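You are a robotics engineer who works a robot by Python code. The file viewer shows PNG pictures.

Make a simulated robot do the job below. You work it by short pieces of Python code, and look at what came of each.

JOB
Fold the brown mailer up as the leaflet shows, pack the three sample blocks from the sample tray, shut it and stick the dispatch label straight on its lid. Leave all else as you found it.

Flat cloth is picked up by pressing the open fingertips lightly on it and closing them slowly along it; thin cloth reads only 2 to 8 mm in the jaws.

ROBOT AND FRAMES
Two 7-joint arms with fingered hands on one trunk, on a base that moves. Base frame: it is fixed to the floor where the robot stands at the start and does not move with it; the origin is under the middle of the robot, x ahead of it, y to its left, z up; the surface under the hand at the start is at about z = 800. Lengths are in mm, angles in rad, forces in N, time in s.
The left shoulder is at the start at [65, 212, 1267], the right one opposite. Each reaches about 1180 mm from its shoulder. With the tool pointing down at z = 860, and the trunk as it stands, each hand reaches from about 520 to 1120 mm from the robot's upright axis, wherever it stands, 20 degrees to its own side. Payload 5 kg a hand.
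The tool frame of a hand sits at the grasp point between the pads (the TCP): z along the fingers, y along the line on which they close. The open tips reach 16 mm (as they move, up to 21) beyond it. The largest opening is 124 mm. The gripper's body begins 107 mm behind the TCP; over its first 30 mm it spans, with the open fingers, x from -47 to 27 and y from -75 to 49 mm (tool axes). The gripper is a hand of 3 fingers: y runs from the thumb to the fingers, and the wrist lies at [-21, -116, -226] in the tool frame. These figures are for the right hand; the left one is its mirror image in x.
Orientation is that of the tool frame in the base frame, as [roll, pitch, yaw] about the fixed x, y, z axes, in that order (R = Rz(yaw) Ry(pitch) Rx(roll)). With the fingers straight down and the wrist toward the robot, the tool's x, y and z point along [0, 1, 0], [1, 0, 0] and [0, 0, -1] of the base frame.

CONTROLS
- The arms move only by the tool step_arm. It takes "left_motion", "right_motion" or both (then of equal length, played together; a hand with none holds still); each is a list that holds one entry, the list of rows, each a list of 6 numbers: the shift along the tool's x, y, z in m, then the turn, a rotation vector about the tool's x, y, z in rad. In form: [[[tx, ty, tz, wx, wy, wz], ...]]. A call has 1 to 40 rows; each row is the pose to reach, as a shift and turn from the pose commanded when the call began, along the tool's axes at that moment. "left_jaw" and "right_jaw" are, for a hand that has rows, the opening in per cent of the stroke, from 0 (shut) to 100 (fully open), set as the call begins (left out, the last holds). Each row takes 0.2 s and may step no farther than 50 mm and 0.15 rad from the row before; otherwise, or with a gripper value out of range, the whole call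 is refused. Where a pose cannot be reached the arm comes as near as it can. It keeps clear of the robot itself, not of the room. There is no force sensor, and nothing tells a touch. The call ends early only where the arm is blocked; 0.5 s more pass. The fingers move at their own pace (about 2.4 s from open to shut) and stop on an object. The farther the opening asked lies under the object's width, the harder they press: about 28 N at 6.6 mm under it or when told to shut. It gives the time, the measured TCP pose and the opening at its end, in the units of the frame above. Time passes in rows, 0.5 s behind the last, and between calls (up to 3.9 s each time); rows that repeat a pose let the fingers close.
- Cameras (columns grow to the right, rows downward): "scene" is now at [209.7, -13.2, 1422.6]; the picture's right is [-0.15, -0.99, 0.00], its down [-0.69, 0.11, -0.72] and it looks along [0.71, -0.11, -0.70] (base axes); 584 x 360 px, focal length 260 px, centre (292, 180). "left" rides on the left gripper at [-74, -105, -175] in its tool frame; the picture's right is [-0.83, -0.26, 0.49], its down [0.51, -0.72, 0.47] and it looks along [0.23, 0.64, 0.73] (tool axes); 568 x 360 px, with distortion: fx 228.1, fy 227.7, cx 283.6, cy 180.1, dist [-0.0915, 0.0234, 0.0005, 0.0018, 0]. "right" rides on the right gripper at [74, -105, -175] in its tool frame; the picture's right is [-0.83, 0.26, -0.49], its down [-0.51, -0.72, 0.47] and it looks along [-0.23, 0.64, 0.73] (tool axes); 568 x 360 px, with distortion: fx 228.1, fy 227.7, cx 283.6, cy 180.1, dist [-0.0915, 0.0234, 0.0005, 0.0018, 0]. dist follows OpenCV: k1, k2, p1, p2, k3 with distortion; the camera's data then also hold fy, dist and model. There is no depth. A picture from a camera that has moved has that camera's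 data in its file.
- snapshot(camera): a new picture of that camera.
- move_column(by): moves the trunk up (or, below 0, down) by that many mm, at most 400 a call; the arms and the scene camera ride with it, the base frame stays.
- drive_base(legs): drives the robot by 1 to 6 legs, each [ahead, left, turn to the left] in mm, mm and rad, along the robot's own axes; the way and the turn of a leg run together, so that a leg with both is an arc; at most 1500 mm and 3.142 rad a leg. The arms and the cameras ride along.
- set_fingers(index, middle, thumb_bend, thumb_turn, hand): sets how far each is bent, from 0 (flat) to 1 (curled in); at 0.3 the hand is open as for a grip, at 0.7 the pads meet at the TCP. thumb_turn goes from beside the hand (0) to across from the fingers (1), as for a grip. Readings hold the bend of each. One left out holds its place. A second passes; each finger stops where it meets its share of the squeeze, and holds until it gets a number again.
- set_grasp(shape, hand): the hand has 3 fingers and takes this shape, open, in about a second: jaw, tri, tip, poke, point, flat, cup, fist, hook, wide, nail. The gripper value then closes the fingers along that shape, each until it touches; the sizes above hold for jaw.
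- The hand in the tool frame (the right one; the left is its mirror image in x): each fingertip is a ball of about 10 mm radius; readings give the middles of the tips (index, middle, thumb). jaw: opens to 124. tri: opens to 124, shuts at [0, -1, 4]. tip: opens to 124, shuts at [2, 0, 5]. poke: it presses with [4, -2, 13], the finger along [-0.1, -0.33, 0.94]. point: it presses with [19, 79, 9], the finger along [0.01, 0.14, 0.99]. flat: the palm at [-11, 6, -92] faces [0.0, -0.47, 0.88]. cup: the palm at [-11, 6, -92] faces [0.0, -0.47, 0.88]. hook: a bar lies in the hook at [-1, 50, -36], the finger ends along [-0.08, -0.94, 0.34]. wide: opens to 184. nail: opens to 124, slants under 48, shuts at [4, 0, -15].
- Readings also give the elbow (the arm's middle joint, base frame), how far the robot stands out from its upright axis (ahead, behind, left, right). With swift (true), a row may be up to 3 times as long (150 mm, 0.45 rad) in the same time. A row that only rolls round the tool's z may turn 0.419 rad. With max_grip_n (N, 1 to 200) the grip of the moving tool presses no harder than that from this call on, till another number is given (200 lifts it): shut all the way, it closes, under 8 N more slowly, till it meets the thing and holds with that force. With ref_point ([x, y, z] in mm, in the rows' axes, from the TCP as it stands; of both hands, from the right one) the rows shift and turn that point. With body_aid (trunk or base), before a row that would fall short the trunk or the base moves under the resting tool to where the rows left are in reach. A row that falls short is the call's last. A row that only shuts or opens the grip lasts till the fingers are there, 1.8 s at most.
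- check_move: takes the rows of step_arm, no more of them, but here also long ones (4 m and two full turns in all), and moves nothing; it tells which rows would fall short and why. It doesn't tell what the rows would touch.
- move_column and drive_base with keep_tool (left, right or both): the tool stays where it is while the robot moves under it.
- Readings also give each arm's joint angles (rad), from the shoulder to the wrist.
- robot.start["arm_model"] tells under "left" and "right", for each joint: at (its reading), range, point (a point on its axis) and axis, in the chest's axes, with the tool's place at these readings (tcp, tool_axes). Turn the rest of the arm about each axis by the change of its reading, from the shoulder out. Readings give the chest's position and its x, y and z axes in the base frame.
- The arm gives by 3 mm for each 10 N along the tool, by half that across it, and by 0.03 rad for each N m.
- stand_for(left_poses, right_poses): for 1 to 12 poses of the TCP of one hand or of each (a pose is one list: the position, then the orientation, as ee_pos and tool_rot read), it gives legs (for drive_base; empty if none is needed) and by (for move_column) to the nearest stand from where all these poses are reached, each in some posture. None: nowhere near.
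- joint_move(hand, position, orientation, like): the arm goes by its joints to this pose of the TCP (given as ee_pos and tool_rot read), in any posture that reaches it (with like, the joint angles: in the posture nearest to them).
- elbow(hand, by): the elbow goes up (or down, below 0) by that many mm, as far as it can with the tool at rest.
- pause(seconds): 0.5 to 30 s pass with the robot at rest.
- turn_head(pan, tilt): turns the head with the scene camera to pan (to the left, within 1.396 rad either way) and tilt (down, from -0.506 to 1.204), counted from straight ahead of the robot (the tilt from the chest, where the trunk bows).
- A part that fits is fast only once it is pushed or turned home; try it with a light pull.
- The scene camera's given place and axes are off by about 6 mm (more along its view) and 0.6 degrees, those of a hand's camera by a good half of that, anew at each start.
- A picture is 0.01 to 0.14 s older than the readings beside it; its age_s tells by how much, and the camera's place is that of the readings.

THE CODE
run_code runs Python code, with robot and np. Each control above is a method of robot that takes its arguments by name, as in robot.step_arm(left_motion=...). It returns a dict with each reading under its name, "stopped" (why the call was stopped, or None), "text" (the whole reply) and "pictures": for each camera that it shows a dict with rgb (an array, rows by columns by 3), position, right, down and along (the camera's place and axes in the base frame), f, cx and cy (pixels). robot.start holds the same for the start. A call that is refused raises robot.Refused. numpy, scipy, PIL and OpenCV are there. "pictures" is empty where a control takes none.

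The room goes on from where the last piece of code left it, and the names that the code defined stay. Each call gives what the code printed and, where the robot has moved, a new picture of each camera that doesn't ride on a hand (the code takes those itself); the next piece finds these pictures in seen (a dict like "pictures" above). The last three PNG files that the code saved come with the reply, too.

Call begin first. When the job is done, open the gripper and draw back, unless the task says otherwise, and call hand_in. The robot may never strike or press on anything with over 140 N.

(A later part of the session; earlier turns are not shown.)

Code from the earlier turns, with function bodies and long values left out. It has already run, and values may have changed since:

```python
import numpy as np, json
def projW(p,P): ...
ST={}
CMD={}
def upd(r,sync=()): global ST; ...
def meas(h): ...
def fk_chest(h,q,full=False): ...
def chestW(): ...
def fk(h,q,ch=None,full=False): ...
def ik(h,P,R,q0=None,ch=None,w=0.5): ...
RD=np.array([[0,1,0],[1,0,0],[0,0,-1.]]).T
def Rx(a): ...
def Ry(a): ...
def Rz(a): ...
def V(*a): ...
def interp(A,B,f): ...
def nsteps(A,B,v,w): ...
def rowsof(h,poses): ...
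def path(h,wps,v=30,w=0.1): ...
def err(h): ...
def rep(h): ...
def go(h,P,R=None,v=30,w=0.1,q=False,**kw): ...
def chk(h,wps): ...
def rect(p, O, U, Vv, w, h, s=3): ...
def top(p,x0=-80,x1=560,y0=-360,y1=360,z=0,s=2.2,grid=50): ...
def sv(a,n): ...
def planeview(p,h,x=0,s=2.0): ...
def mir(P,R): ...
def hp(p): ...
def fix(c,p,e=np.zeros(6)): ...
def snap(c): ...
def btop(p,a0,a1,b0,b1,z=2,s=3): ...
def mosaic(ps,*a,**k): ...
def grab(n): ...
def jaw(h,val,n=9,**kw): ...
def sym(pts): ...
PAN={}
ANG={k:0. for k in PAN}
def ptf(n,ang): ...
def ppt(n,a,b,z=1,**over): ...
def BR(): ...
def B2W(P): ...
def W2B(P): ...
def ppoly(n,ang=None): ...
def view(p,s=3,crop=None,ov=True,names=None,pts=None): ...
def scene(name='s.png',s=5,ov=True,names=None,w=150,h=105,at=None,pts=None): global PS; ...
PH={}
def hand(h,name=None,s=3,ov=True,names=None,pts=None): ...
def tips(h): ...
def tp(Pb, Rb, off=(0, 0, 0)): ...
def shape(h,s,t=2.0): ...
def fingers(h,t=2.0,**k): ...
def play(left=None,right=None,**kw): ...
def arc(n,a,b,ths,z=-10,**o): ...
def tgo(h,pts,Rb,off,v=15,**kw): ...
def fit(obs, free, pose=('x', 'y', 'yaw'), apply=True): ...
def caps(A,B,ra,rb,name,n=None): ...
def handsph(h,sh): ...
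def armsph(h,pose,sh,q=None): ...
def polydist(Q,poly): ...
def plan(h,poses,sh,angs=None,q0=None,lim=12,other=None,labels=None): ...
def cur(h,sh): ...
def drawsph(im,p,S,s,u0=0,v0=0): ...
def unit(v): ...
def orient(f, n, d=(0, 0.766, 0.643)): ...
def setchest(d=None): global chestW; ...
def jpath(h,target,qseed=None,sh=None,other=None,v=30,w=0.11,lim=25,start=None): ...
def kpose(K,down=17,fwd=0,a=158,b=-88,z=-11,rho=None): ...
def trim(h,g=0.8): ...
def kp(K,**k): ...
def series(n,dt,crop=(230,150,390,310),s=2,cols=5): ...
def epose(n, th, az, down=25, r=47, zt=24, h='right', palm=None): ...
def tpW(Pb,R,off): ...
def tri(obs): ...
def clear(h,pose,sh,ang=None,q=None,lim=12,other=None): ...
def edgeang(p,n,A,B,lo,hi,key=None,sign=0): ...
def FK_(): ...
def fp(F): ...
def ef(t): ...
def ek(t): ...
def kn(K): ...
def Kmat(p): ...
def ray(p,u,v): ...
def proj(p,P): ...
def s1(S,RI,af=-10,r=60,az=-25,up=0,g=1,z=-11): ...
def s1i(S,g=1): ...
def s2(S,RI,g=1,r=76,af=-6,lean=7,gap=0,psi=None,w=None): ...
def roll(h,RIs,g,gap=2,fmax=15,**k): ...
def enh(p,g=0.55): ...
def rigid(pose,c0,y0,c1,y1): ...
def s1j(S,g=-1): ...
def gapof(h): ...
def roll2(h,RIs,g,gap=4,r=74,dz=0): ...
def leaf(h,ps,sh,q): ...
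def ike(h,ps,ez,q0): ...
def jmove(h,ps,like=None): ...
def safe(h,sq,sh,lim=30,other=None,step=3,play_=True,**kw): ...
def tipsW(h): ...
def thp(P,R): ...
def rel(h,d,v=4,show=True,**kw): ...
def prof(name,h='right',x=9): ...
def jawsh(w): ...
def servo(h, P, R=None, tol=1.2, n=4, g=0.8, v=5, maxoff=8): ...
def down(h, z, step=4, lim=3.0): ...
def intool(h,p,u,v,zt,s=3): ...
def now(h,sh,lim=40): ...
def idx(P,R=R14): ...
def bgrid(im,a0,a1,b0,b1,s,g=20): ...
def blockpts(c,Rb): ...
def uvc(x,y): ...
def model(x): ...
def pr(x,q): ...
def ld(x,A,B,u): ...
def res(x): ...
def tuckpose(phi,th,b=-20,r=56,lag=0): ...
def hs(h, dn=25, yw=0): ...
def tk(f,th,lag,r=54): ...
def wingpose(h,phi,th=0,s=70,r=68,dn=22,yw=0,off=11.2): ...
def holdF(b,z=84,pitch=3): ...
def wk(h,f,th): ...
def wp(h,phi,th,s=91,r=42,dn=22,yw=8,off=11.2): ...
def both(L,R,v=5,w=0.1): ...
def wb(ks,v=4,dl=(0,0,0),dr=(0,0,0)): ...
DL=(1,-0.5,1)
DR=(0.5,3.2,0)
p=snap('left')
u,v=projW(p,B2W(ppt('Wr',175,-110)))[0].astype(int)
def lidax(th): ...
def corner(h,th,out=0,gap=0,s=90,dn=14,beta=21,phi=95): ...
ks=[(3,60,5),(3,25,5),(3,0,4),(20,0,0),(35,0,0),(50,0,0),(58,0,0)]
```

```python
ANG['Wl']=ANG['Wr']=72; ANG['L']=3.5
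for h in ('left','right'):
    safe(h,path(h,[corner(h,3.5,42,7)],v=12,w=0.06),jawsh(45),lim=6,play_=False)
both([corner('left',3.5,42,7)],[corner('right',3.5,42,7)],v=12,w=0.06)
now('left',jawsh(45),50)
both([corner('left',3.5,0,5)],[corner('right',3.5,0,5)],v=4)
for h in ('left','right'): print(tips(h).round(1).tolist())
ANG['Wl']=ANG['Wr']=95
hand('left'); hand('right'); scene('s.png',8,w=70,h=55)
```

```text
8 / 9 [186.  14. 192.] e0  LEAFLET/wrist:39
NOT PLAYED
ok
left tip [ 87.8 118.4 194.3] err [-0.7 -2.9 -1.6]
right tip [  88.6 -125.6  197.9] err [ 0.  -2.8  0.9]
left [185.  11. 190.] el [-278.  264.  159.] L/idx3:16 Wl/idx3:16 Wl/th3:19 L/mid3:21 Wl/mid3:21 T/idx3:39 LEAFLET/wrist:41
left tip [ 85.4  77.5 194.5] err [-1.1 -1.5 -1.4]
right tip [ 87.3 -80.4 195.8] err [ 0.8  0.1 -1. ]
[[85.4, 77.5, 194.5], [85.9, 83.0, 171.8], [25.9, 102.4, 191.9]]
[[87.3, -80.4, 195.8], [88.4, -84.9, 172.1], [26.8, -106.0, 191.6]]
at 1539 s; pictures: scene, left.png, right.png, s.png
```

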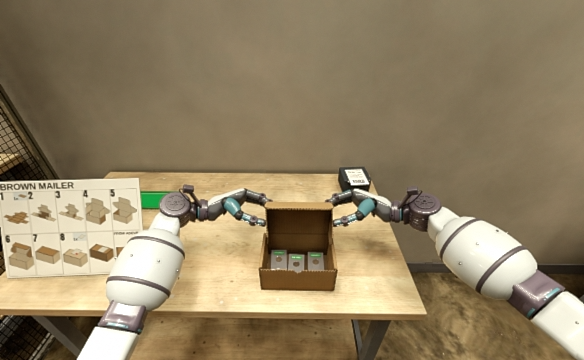

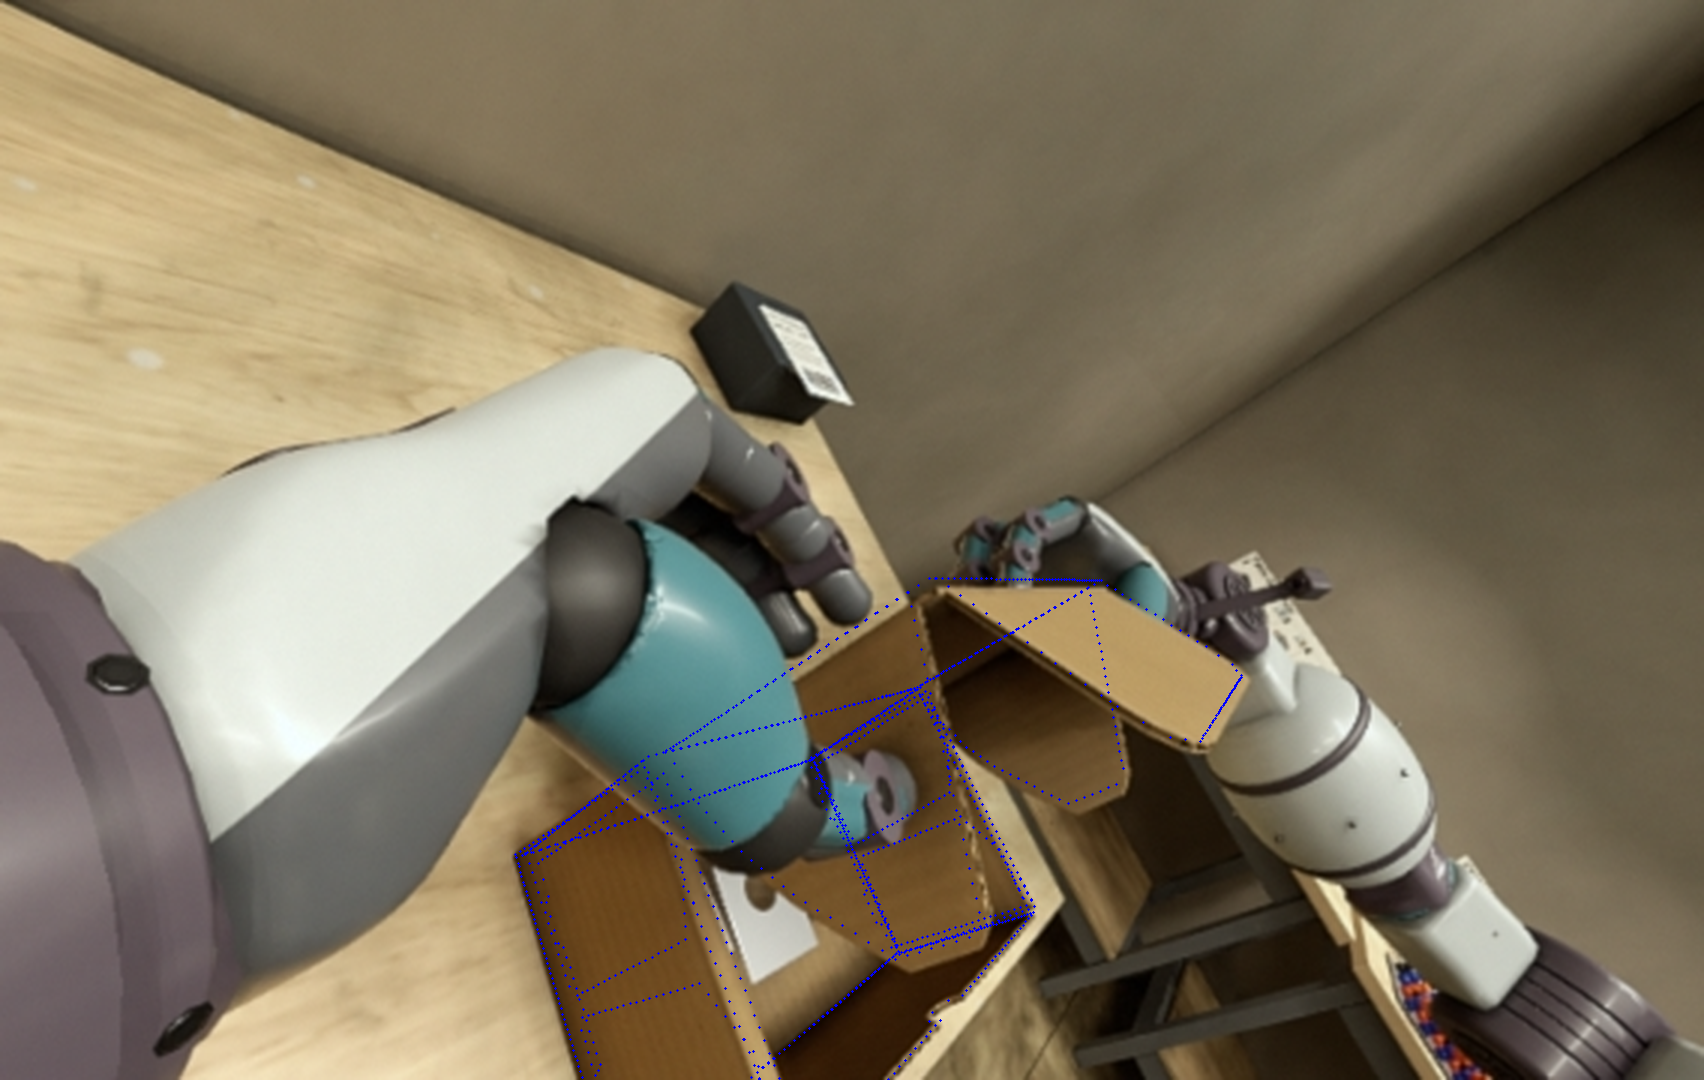

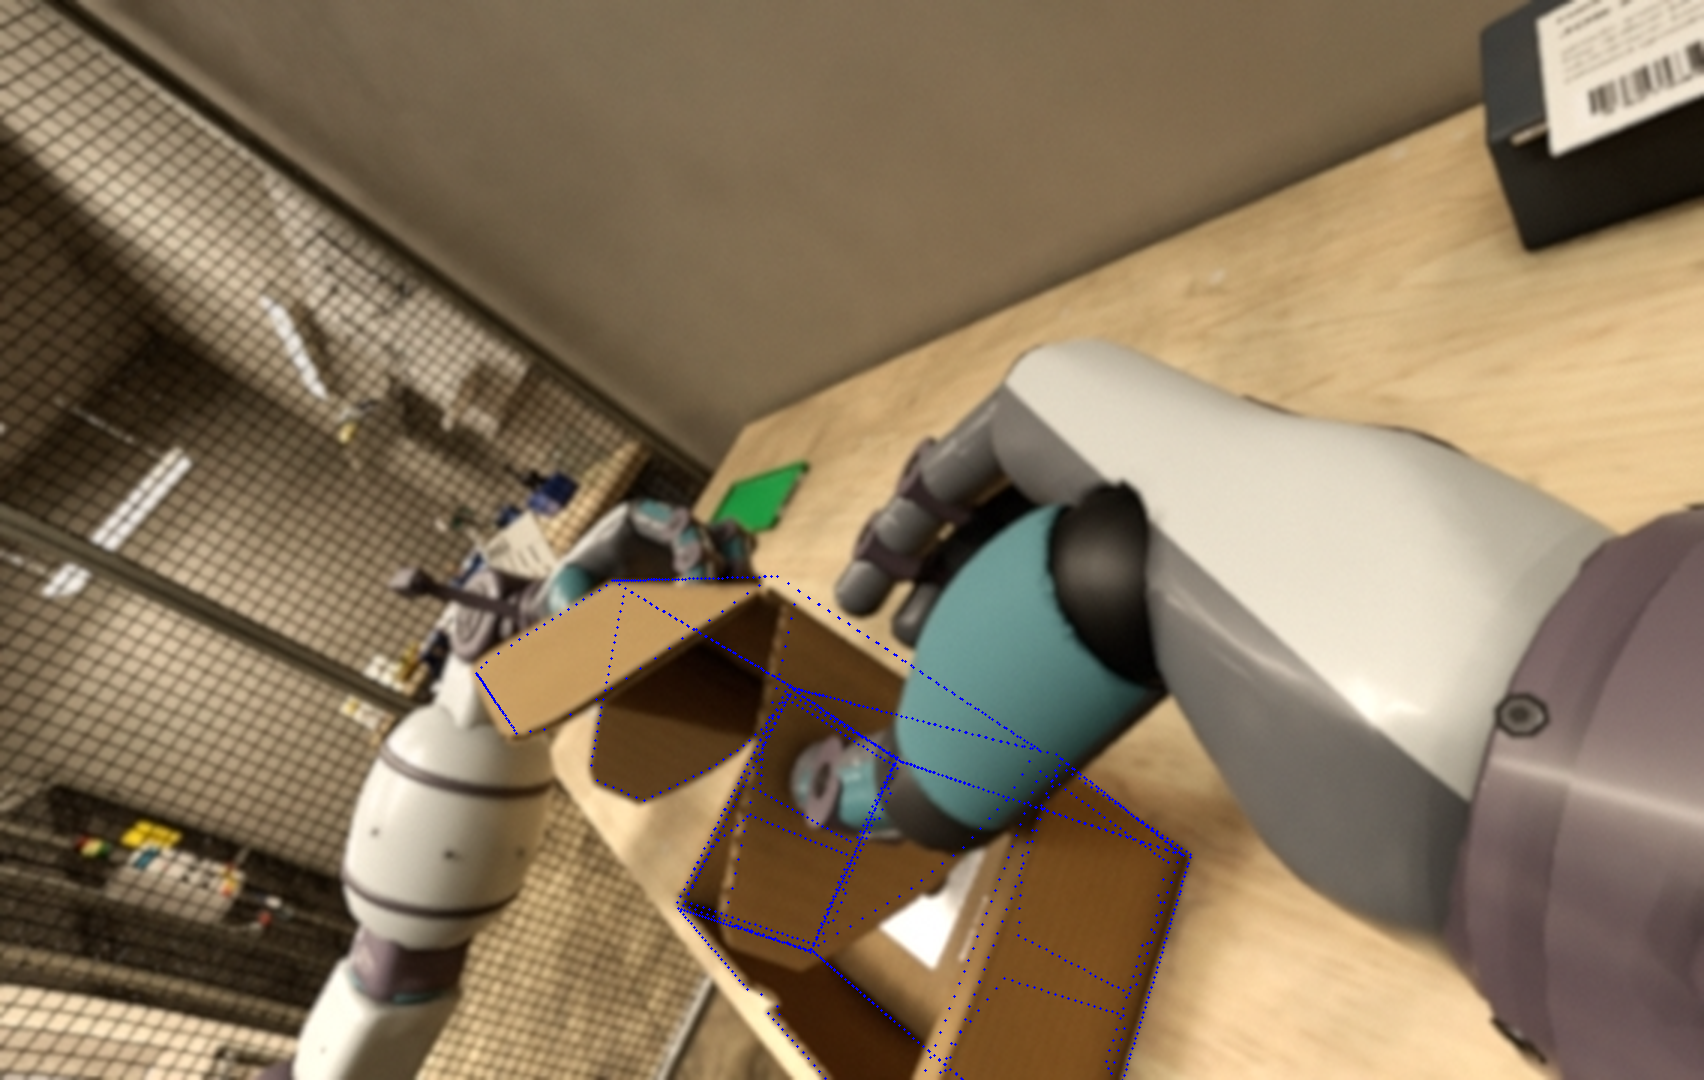

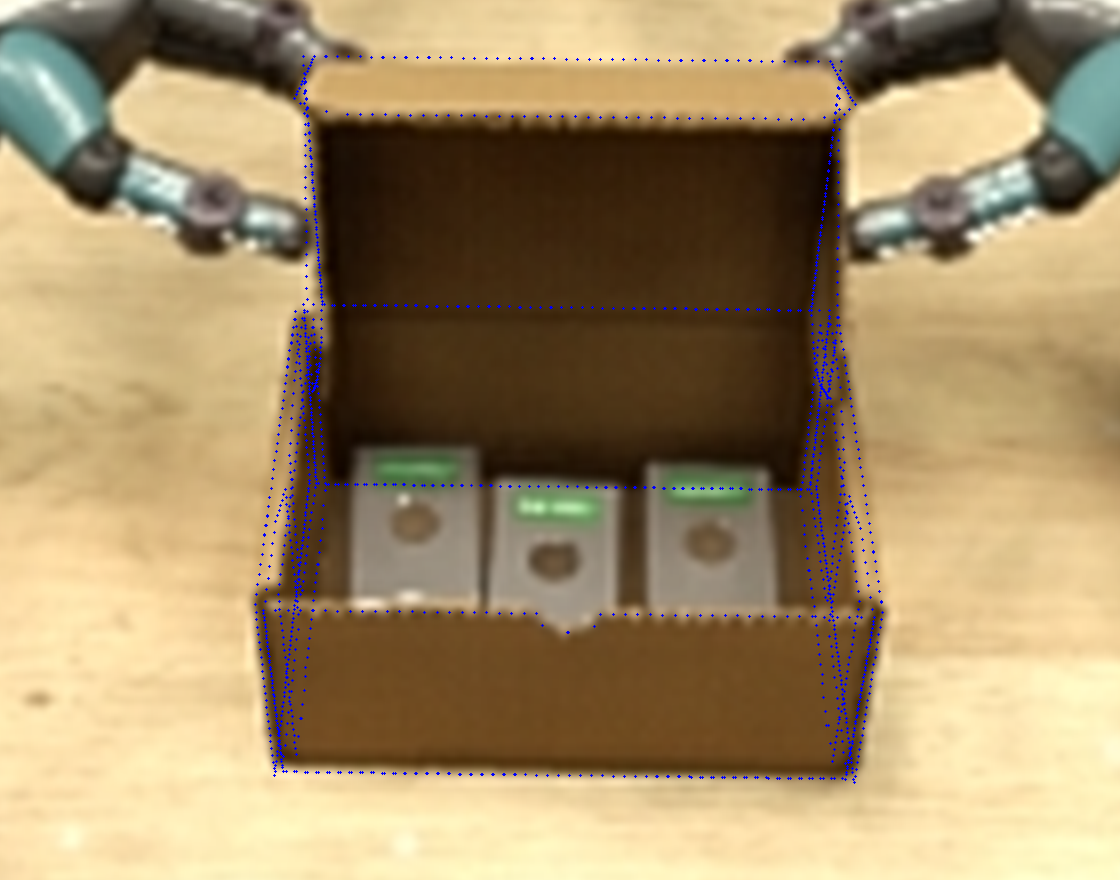

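```python
def cb(ths,v=4,w=0.04,ol=1.5,orr=0):
    both([corner('left',t,ol,0) for t in ths],[corner('right',t,orr,0) for t in ths],v=v,w=w)
    for h in ('left','right'): print(tips(h).round(1).tolist())
    ANG['L']=ths[-1]
cb([5,10,15,20])
hand('left'); scene('s.png',8,w=70,h=55)
```

```text
left tip [ 54.4  82.5 194. ] err [-1.   0.7 -1.6]
right tip [ 55.1 -81.6 195.6] err [ 0.5 -1.8 -1.2]
[[54.4, 82.5, 194.0], [60.8, 88.2, 171.3], [-3.6, 107.5, 174.6]]
[[55.1, -81.6, 195.6], [62.8, -86.1, 173.2], [-1.7, -106.8, 175.3]]
at 1541 s; pictures: scene, left.png, s.png
```

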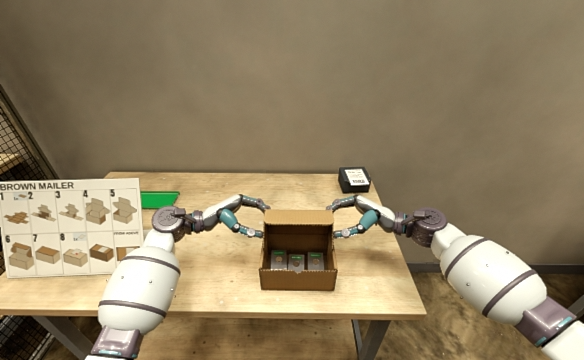

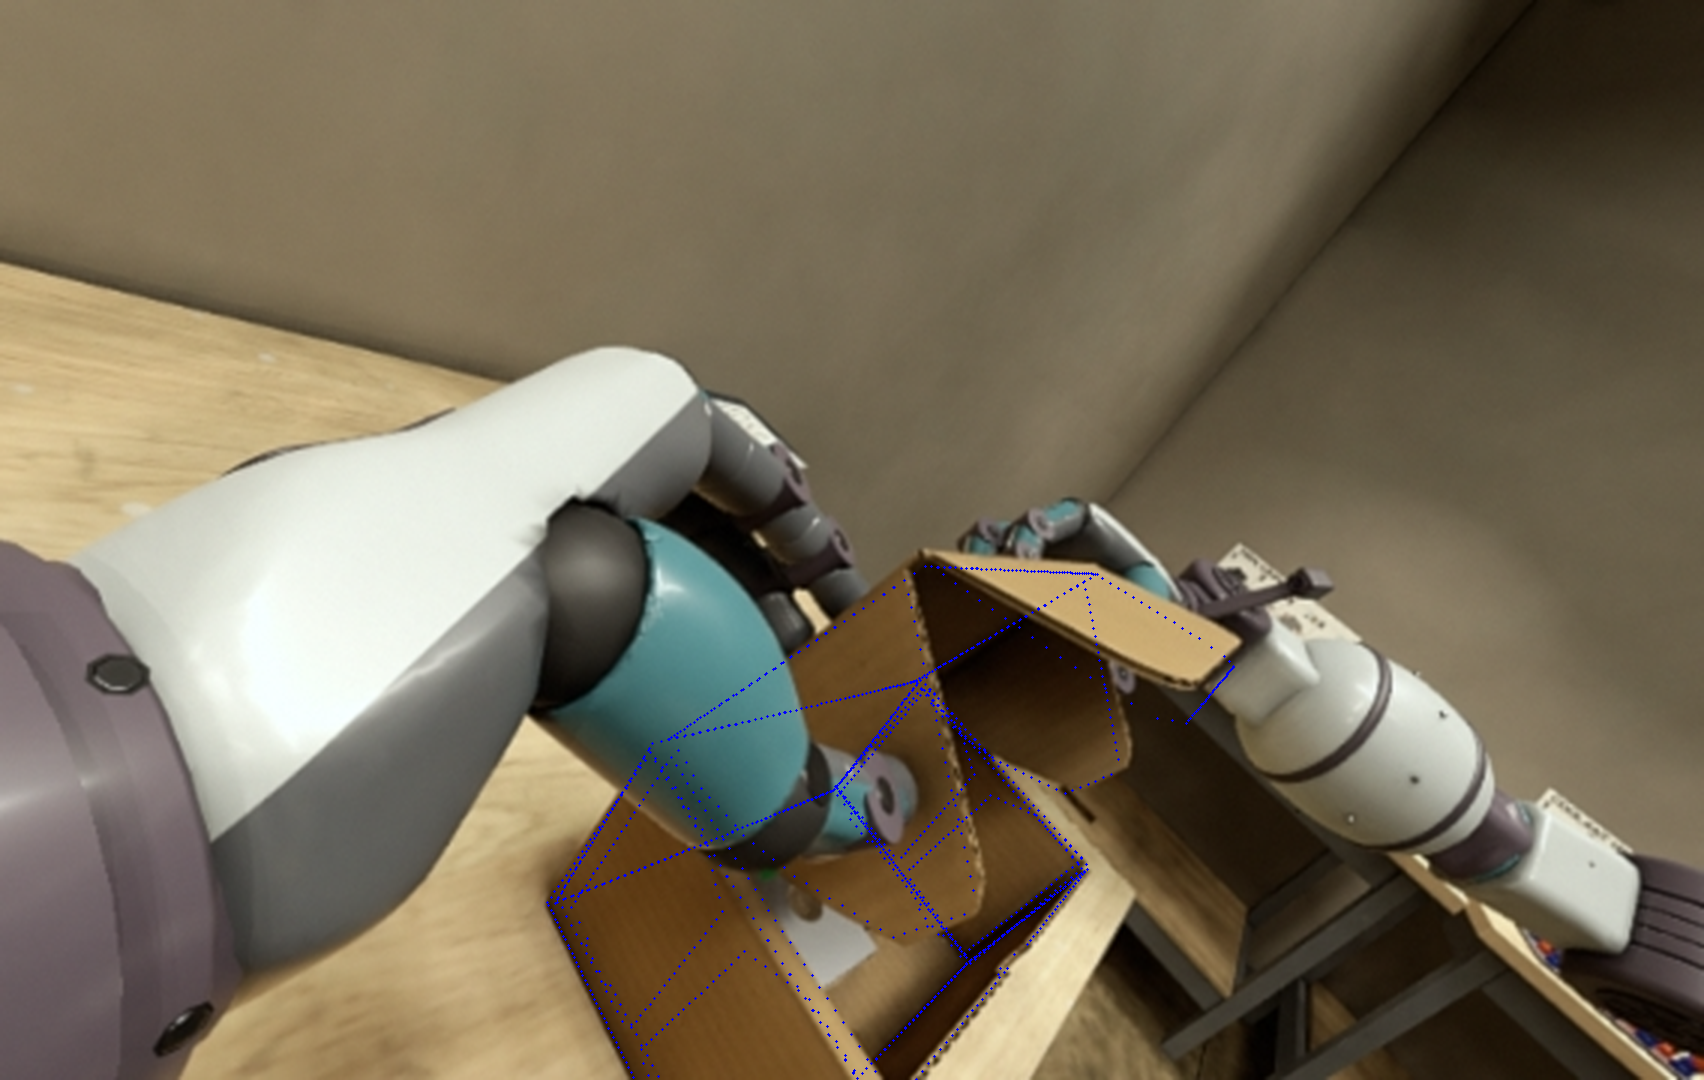

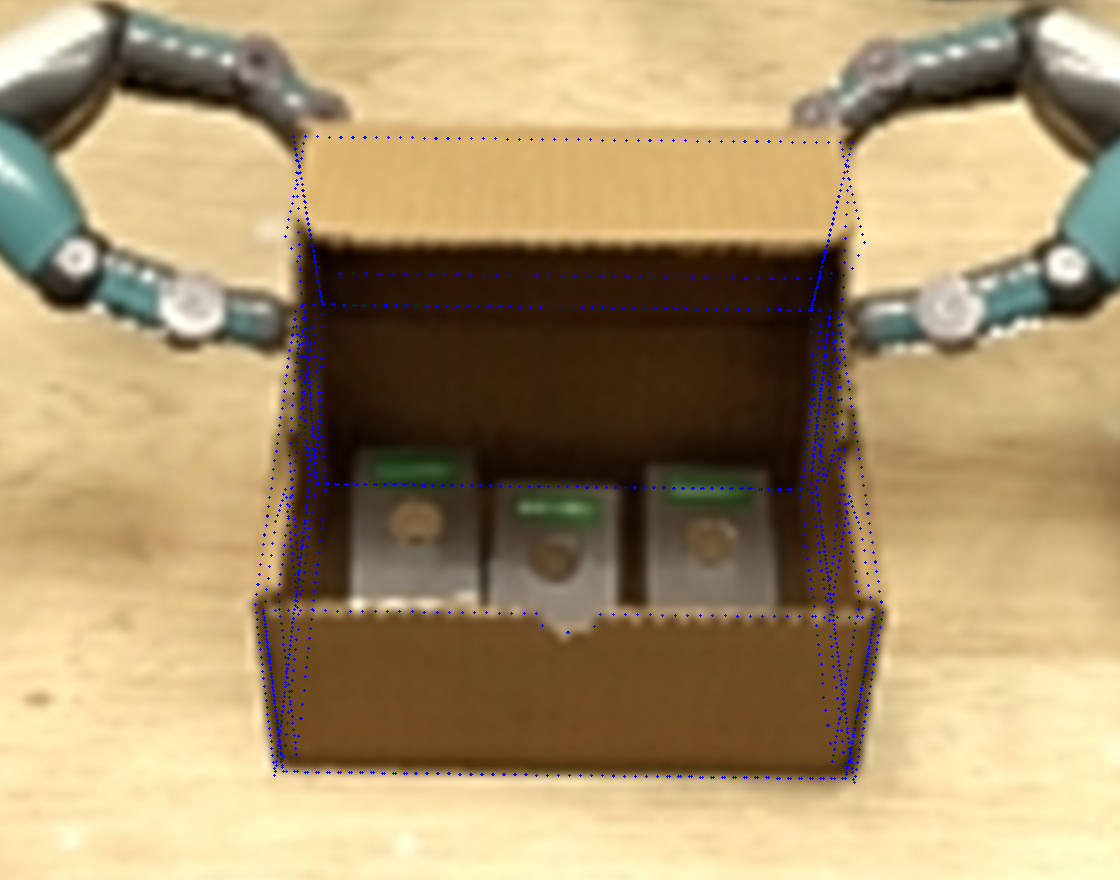

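```python
cb([24,28,32,36],ol=-0.5,orr=-1.5)
scene('s1.png',8,w=70,h=55)
cb([40,44,48],ol=0,orr=-1)
hand('left'); scene('s.png',8,w=70,h=55)
```

```text
left tip [ 28.4  79.6 184.6] err [-1.7 -0.9 -2.6]
right tip [ 28.4 -81.  185.7] err [ 0.5 -2.3 -0.3]
[[28.4, 79.6, 184.6], [42.1, 84.4, 164.5], [-20.1, 104.0, 150.6]]
[[28.4, -81.0, 185.7], [41.8, -88.5, 167.1], [-16.1, -105.3, 153.8]]
left tip [ 14.3  77.7 176.8] err [-1.6 -2.  -0.2]
right tip [ 14.6 -82.3 177.6] err [-0.3 -1.9  0.1]
[[14.3, 77.7, 176.8], [30.1, 83.6, 160.2], [-27.9, 103.3, 133.6]]
[[14.6, -82.3, 177.6], [30.1, -88.1, 161.7], [-24.1, -106.3, 136.9]]
at 1545 s; pictures: scene, s1.png, left.png, s.png
```

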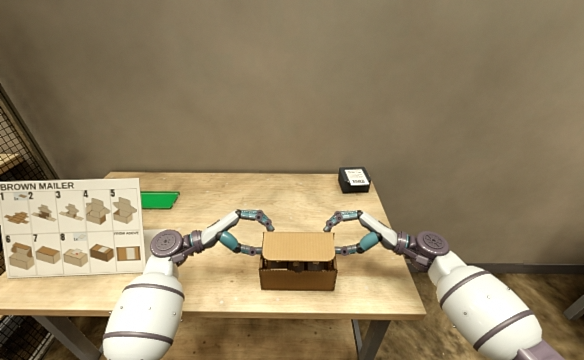

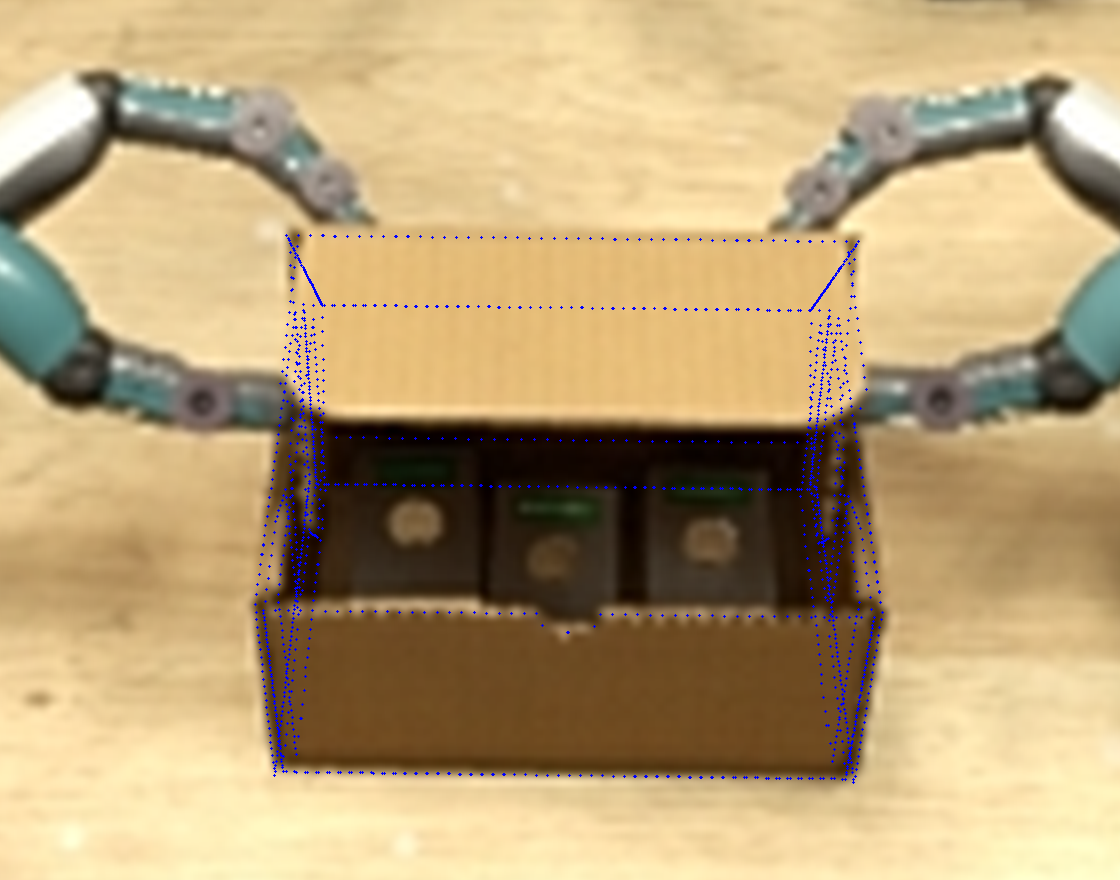

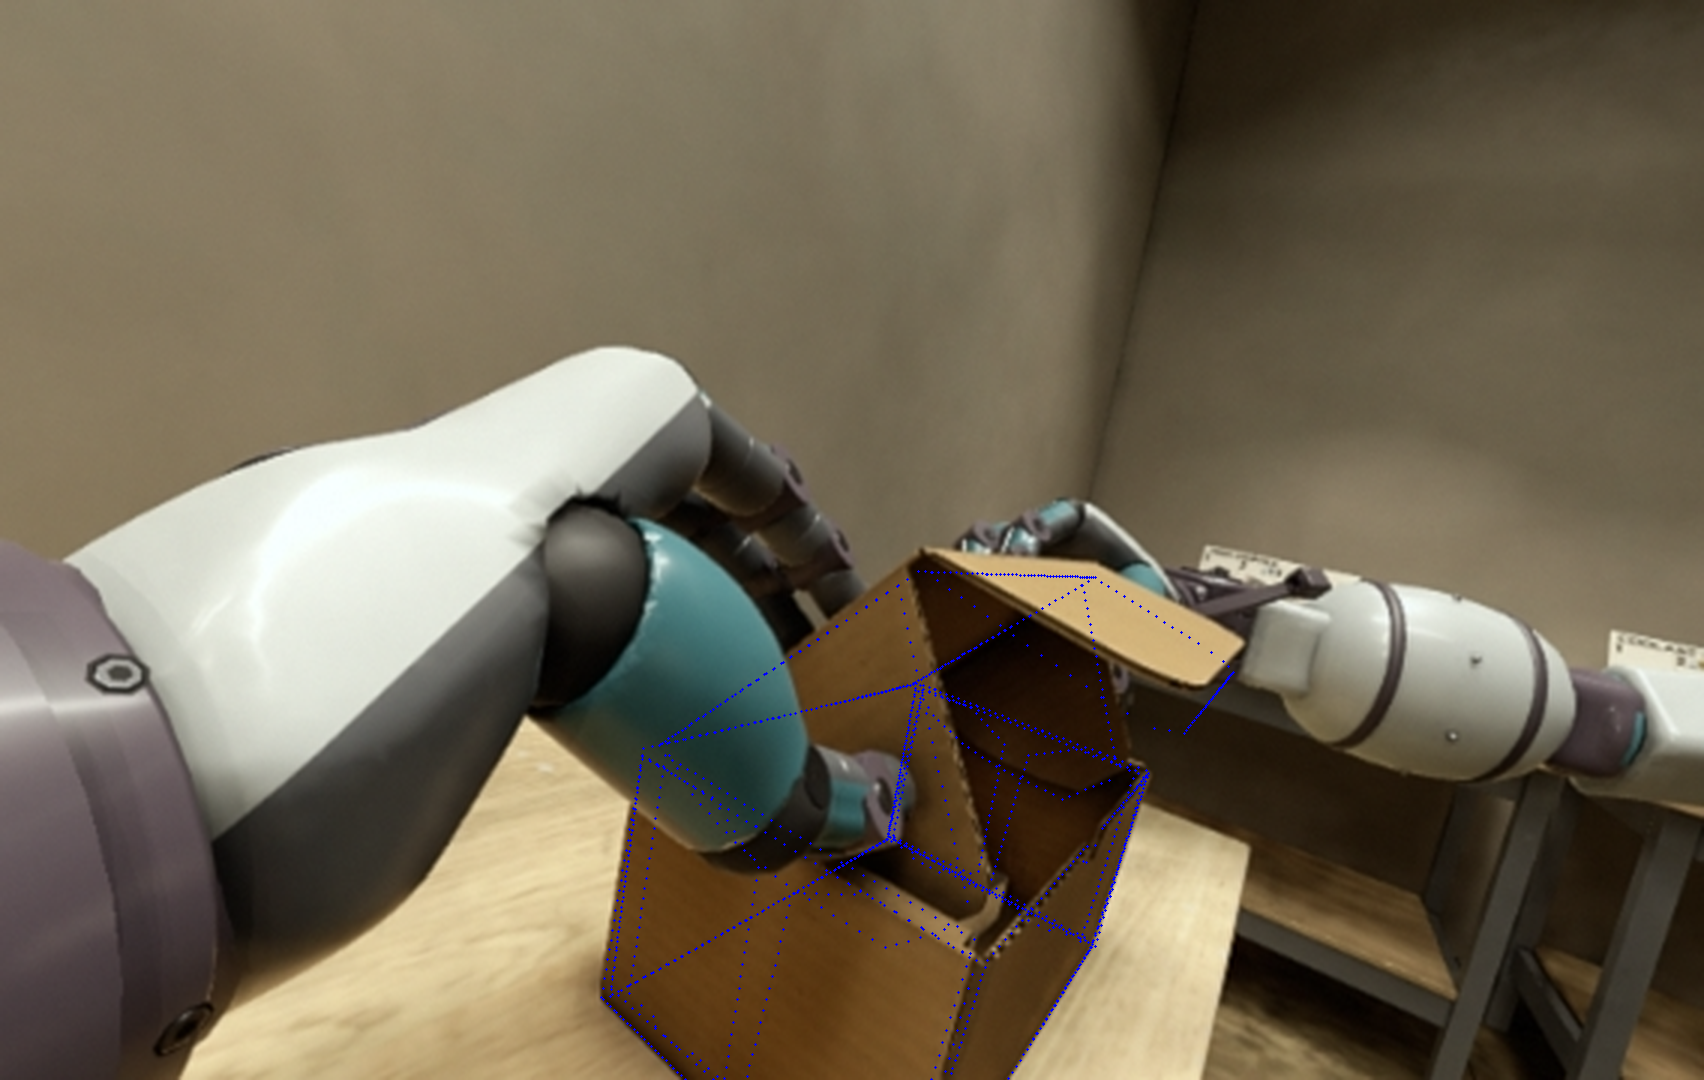

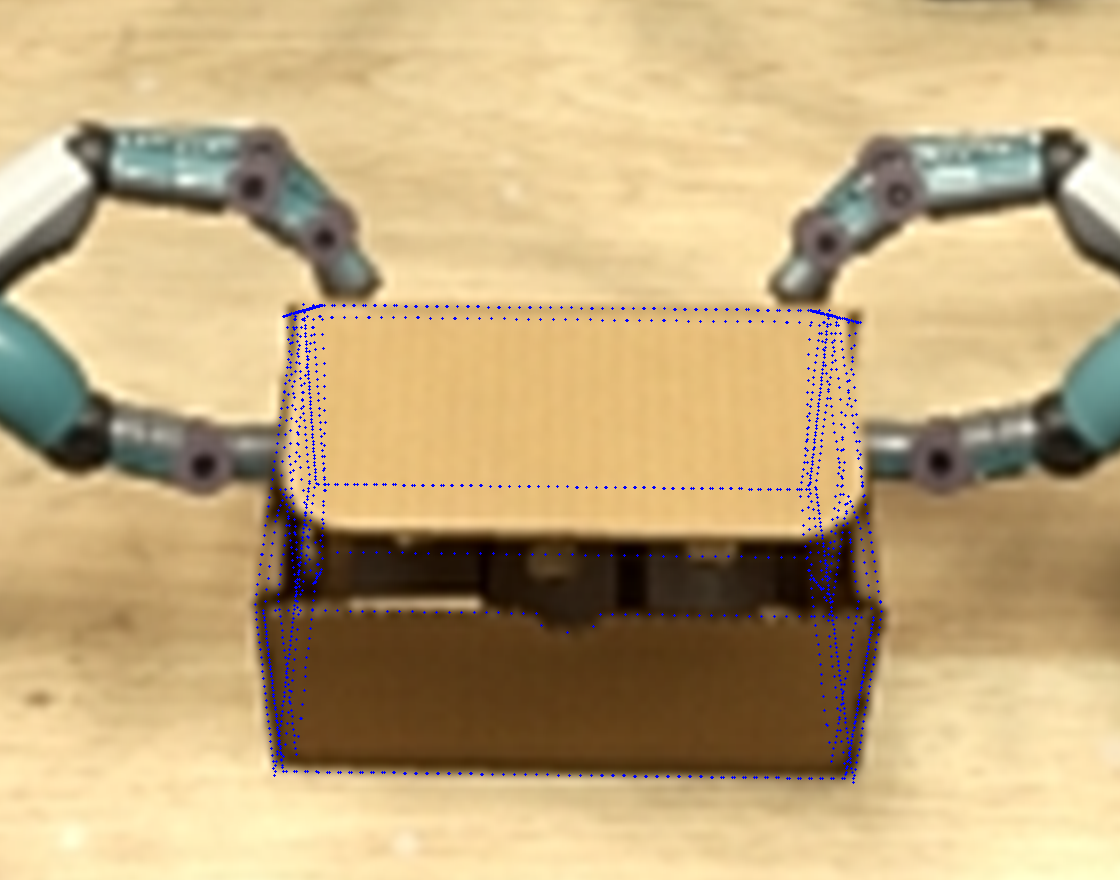

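```python
ANG['L']=46; ANG['T']=59; ANG['Wl']=ANG['Wr']=91
RT=Ry(-42)@RD; FT=V(-4,32.5,4.7)
def tpush(phi,th,r=53,gap=0,b=-12): return tp(ppt('T',300+r,b,1-11.2-gap,L=th,T=phi),RT,FT)
u,n,H=lidax(46); P,R=CMD['right']
go('right',P+n*6+V(0,-8,0),R,v=3,q=True); go('right',P+n*12+V(0,-75,10),R,v=10)
sq=path('right',[(V(50,-310,235),Rz(40)@Ry(-50)@RD),(V(5,-220,225),RT),tpush(59,46,gap=25)],v=18,w=0.09)
ok=safe('right',sq,jawsh(45),lim=10,other=cur('left',jawsh(45)))
ks=[(59,46),(80,46),(106,46),(106,54),(106,62)]
plan('right',[tpush(*k) for k in ks],jawsh(45),angs=[dict(T=k[0],L=k[1]) for k in ks],lim=15,labels=ks,other=cur('left',jawsh(45)))
hand('left'); hand('right')
```

```text
right P [ 131.1 -299.1  175.3] err [-1.5 -2.   0.4] [-0.1  0.3 -0.2] w 42.8 q [0.634, 0.717, -0.4, 1.477, 2.377, -0.956, -0.817]
right P [  21.7 -134.   203.6] err [ 1.  -1.  -1.4] [0.2 0.  0. ] w 42.9 q [0.777, 0.62, -1.166, 2.349, 2.538, 1.487, -1.901]
elbow [-307. -577.  185.]
(59, 46) e0 [ 0.8  0.6 -1.2  2.3  2.5  1.4 -1.9] el [-313. -577.  184.] T/idx3:0 T/mid3:0
(80, 46) e0 [ 0.7  0.6 -1.2  2.3  2.5  1.4 -1.8] el [-318. -578.  181.] T/idx3:0 T/mid3:0
(106, 46) e0 [ 0.7  0.6 -1.2  2.2  2.5  1.4 -1.8] el [-318. -576.  180.] T/idx3:0 T/mid3:0
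(106, 54) e0 [ 0.7  0.6 -1.2  2.2  2.4  1.4 -1.8] el [-327. -577.  176.] T/idx3:0 T/mid3:0
(106, 62) e0 [ 0.7  0.6 -1.2  2.2  2.4  1.3 -1.7] el [-334. -577.  173.] T/idx3:0 T/mid3:0 F/mid3:9 F/idx3:11
at 1554 s; pictures: scene, left.png, right.png
```

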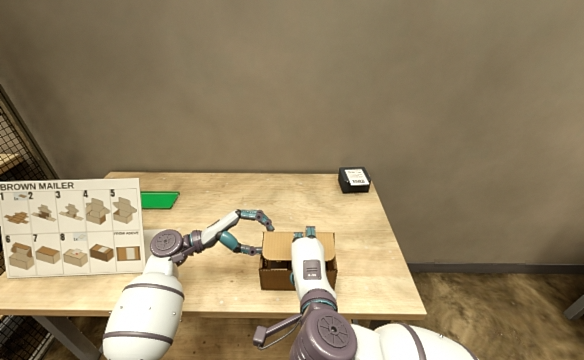

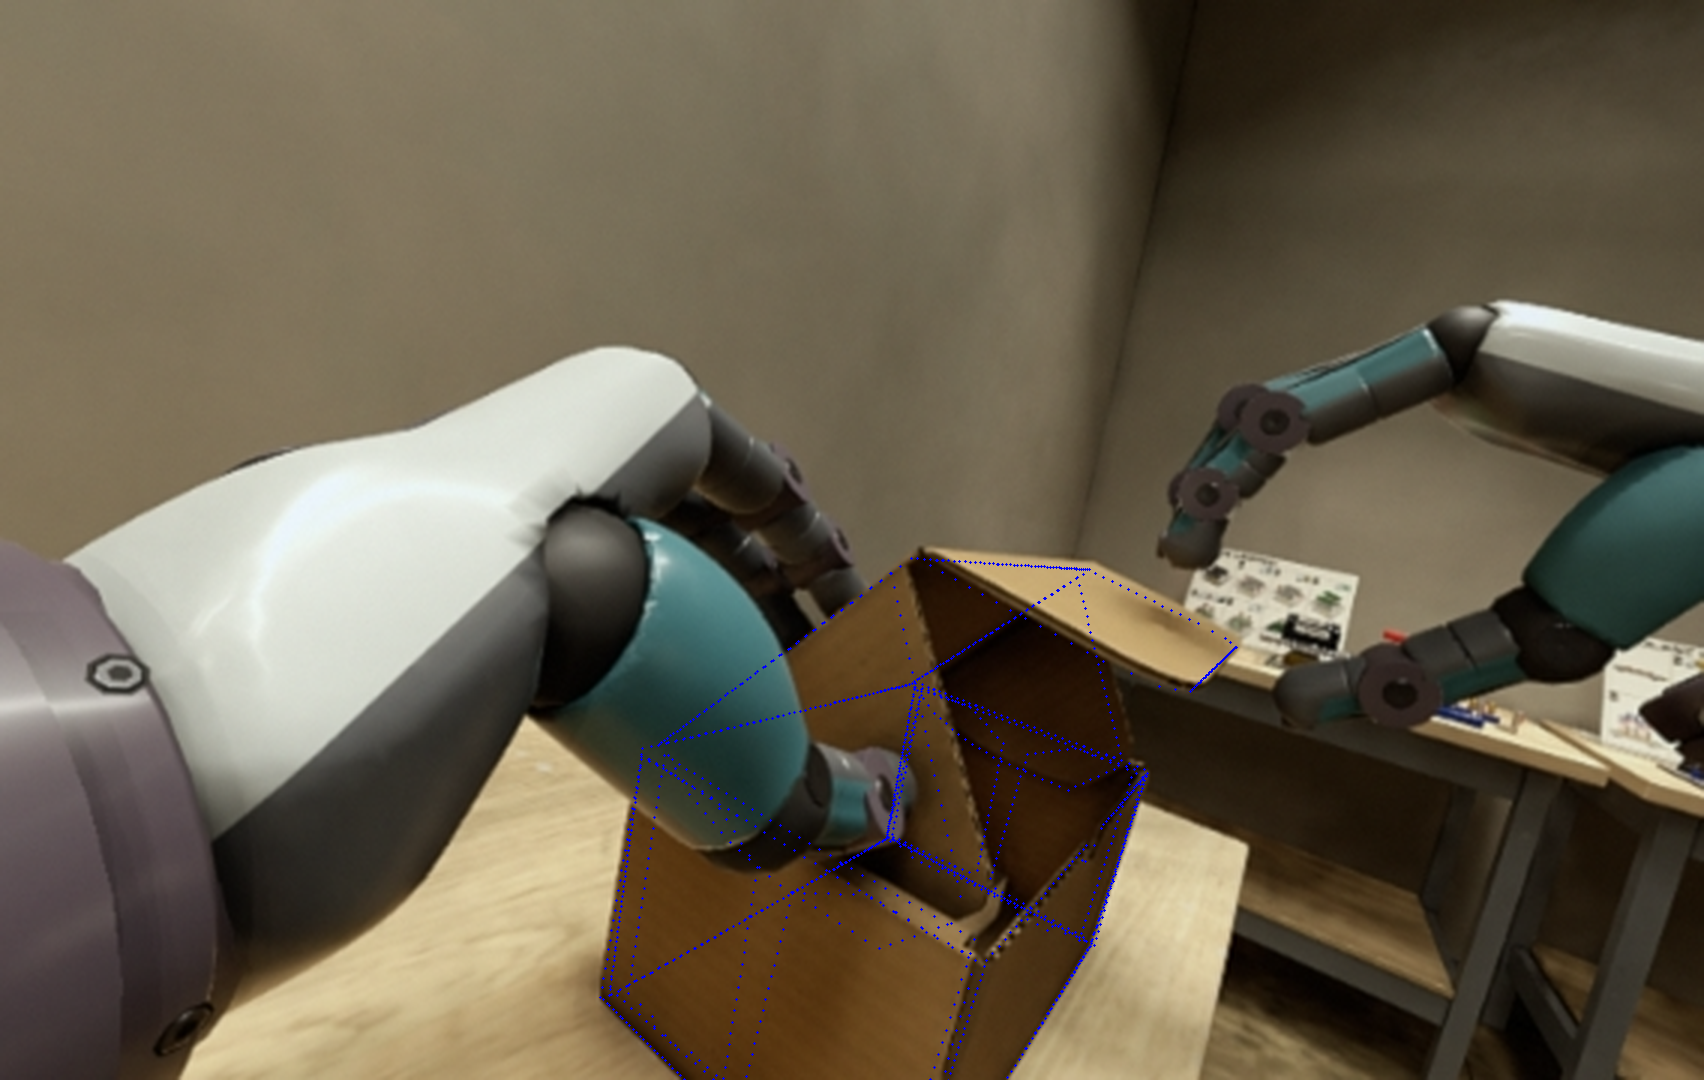

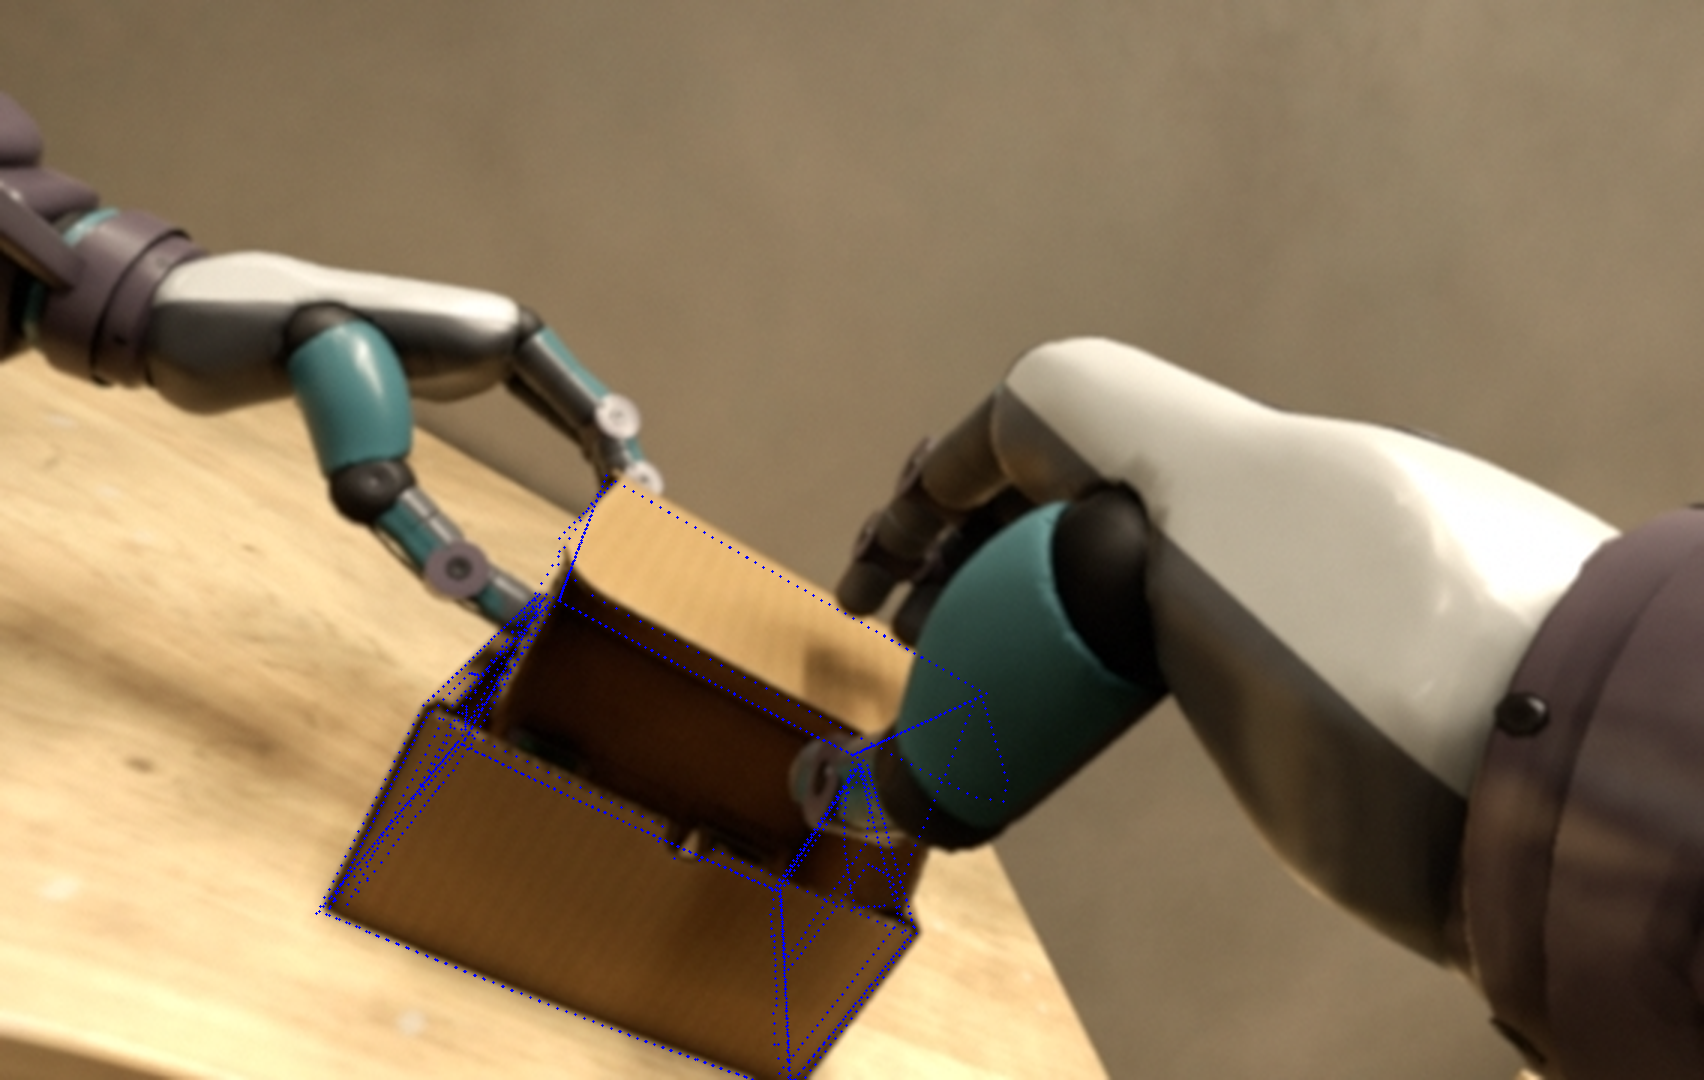

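```python
play(right=path('right',[tpush(59,46,r=58,gap=3),tpush(70,46,r=57),tpush(82,46,r=55),tpush(94,46,r=53),tpush(105,46,r=52)],v=4))
print(tips('right').round(1).tolist(),err('right')[0]); ANG['T']=105
hand('left'); hand('right'); scene('s.png',8,w=70,h=55)
```

```text
[[-55.8, -0.6, 160.6], [-56.1, -25.0, 160.2], [-105.3, -9.0, 117.4]] [-1.7 -0.6  0.1]
at 1558 s; pictures: scene, left.png, right.png, s.png
```

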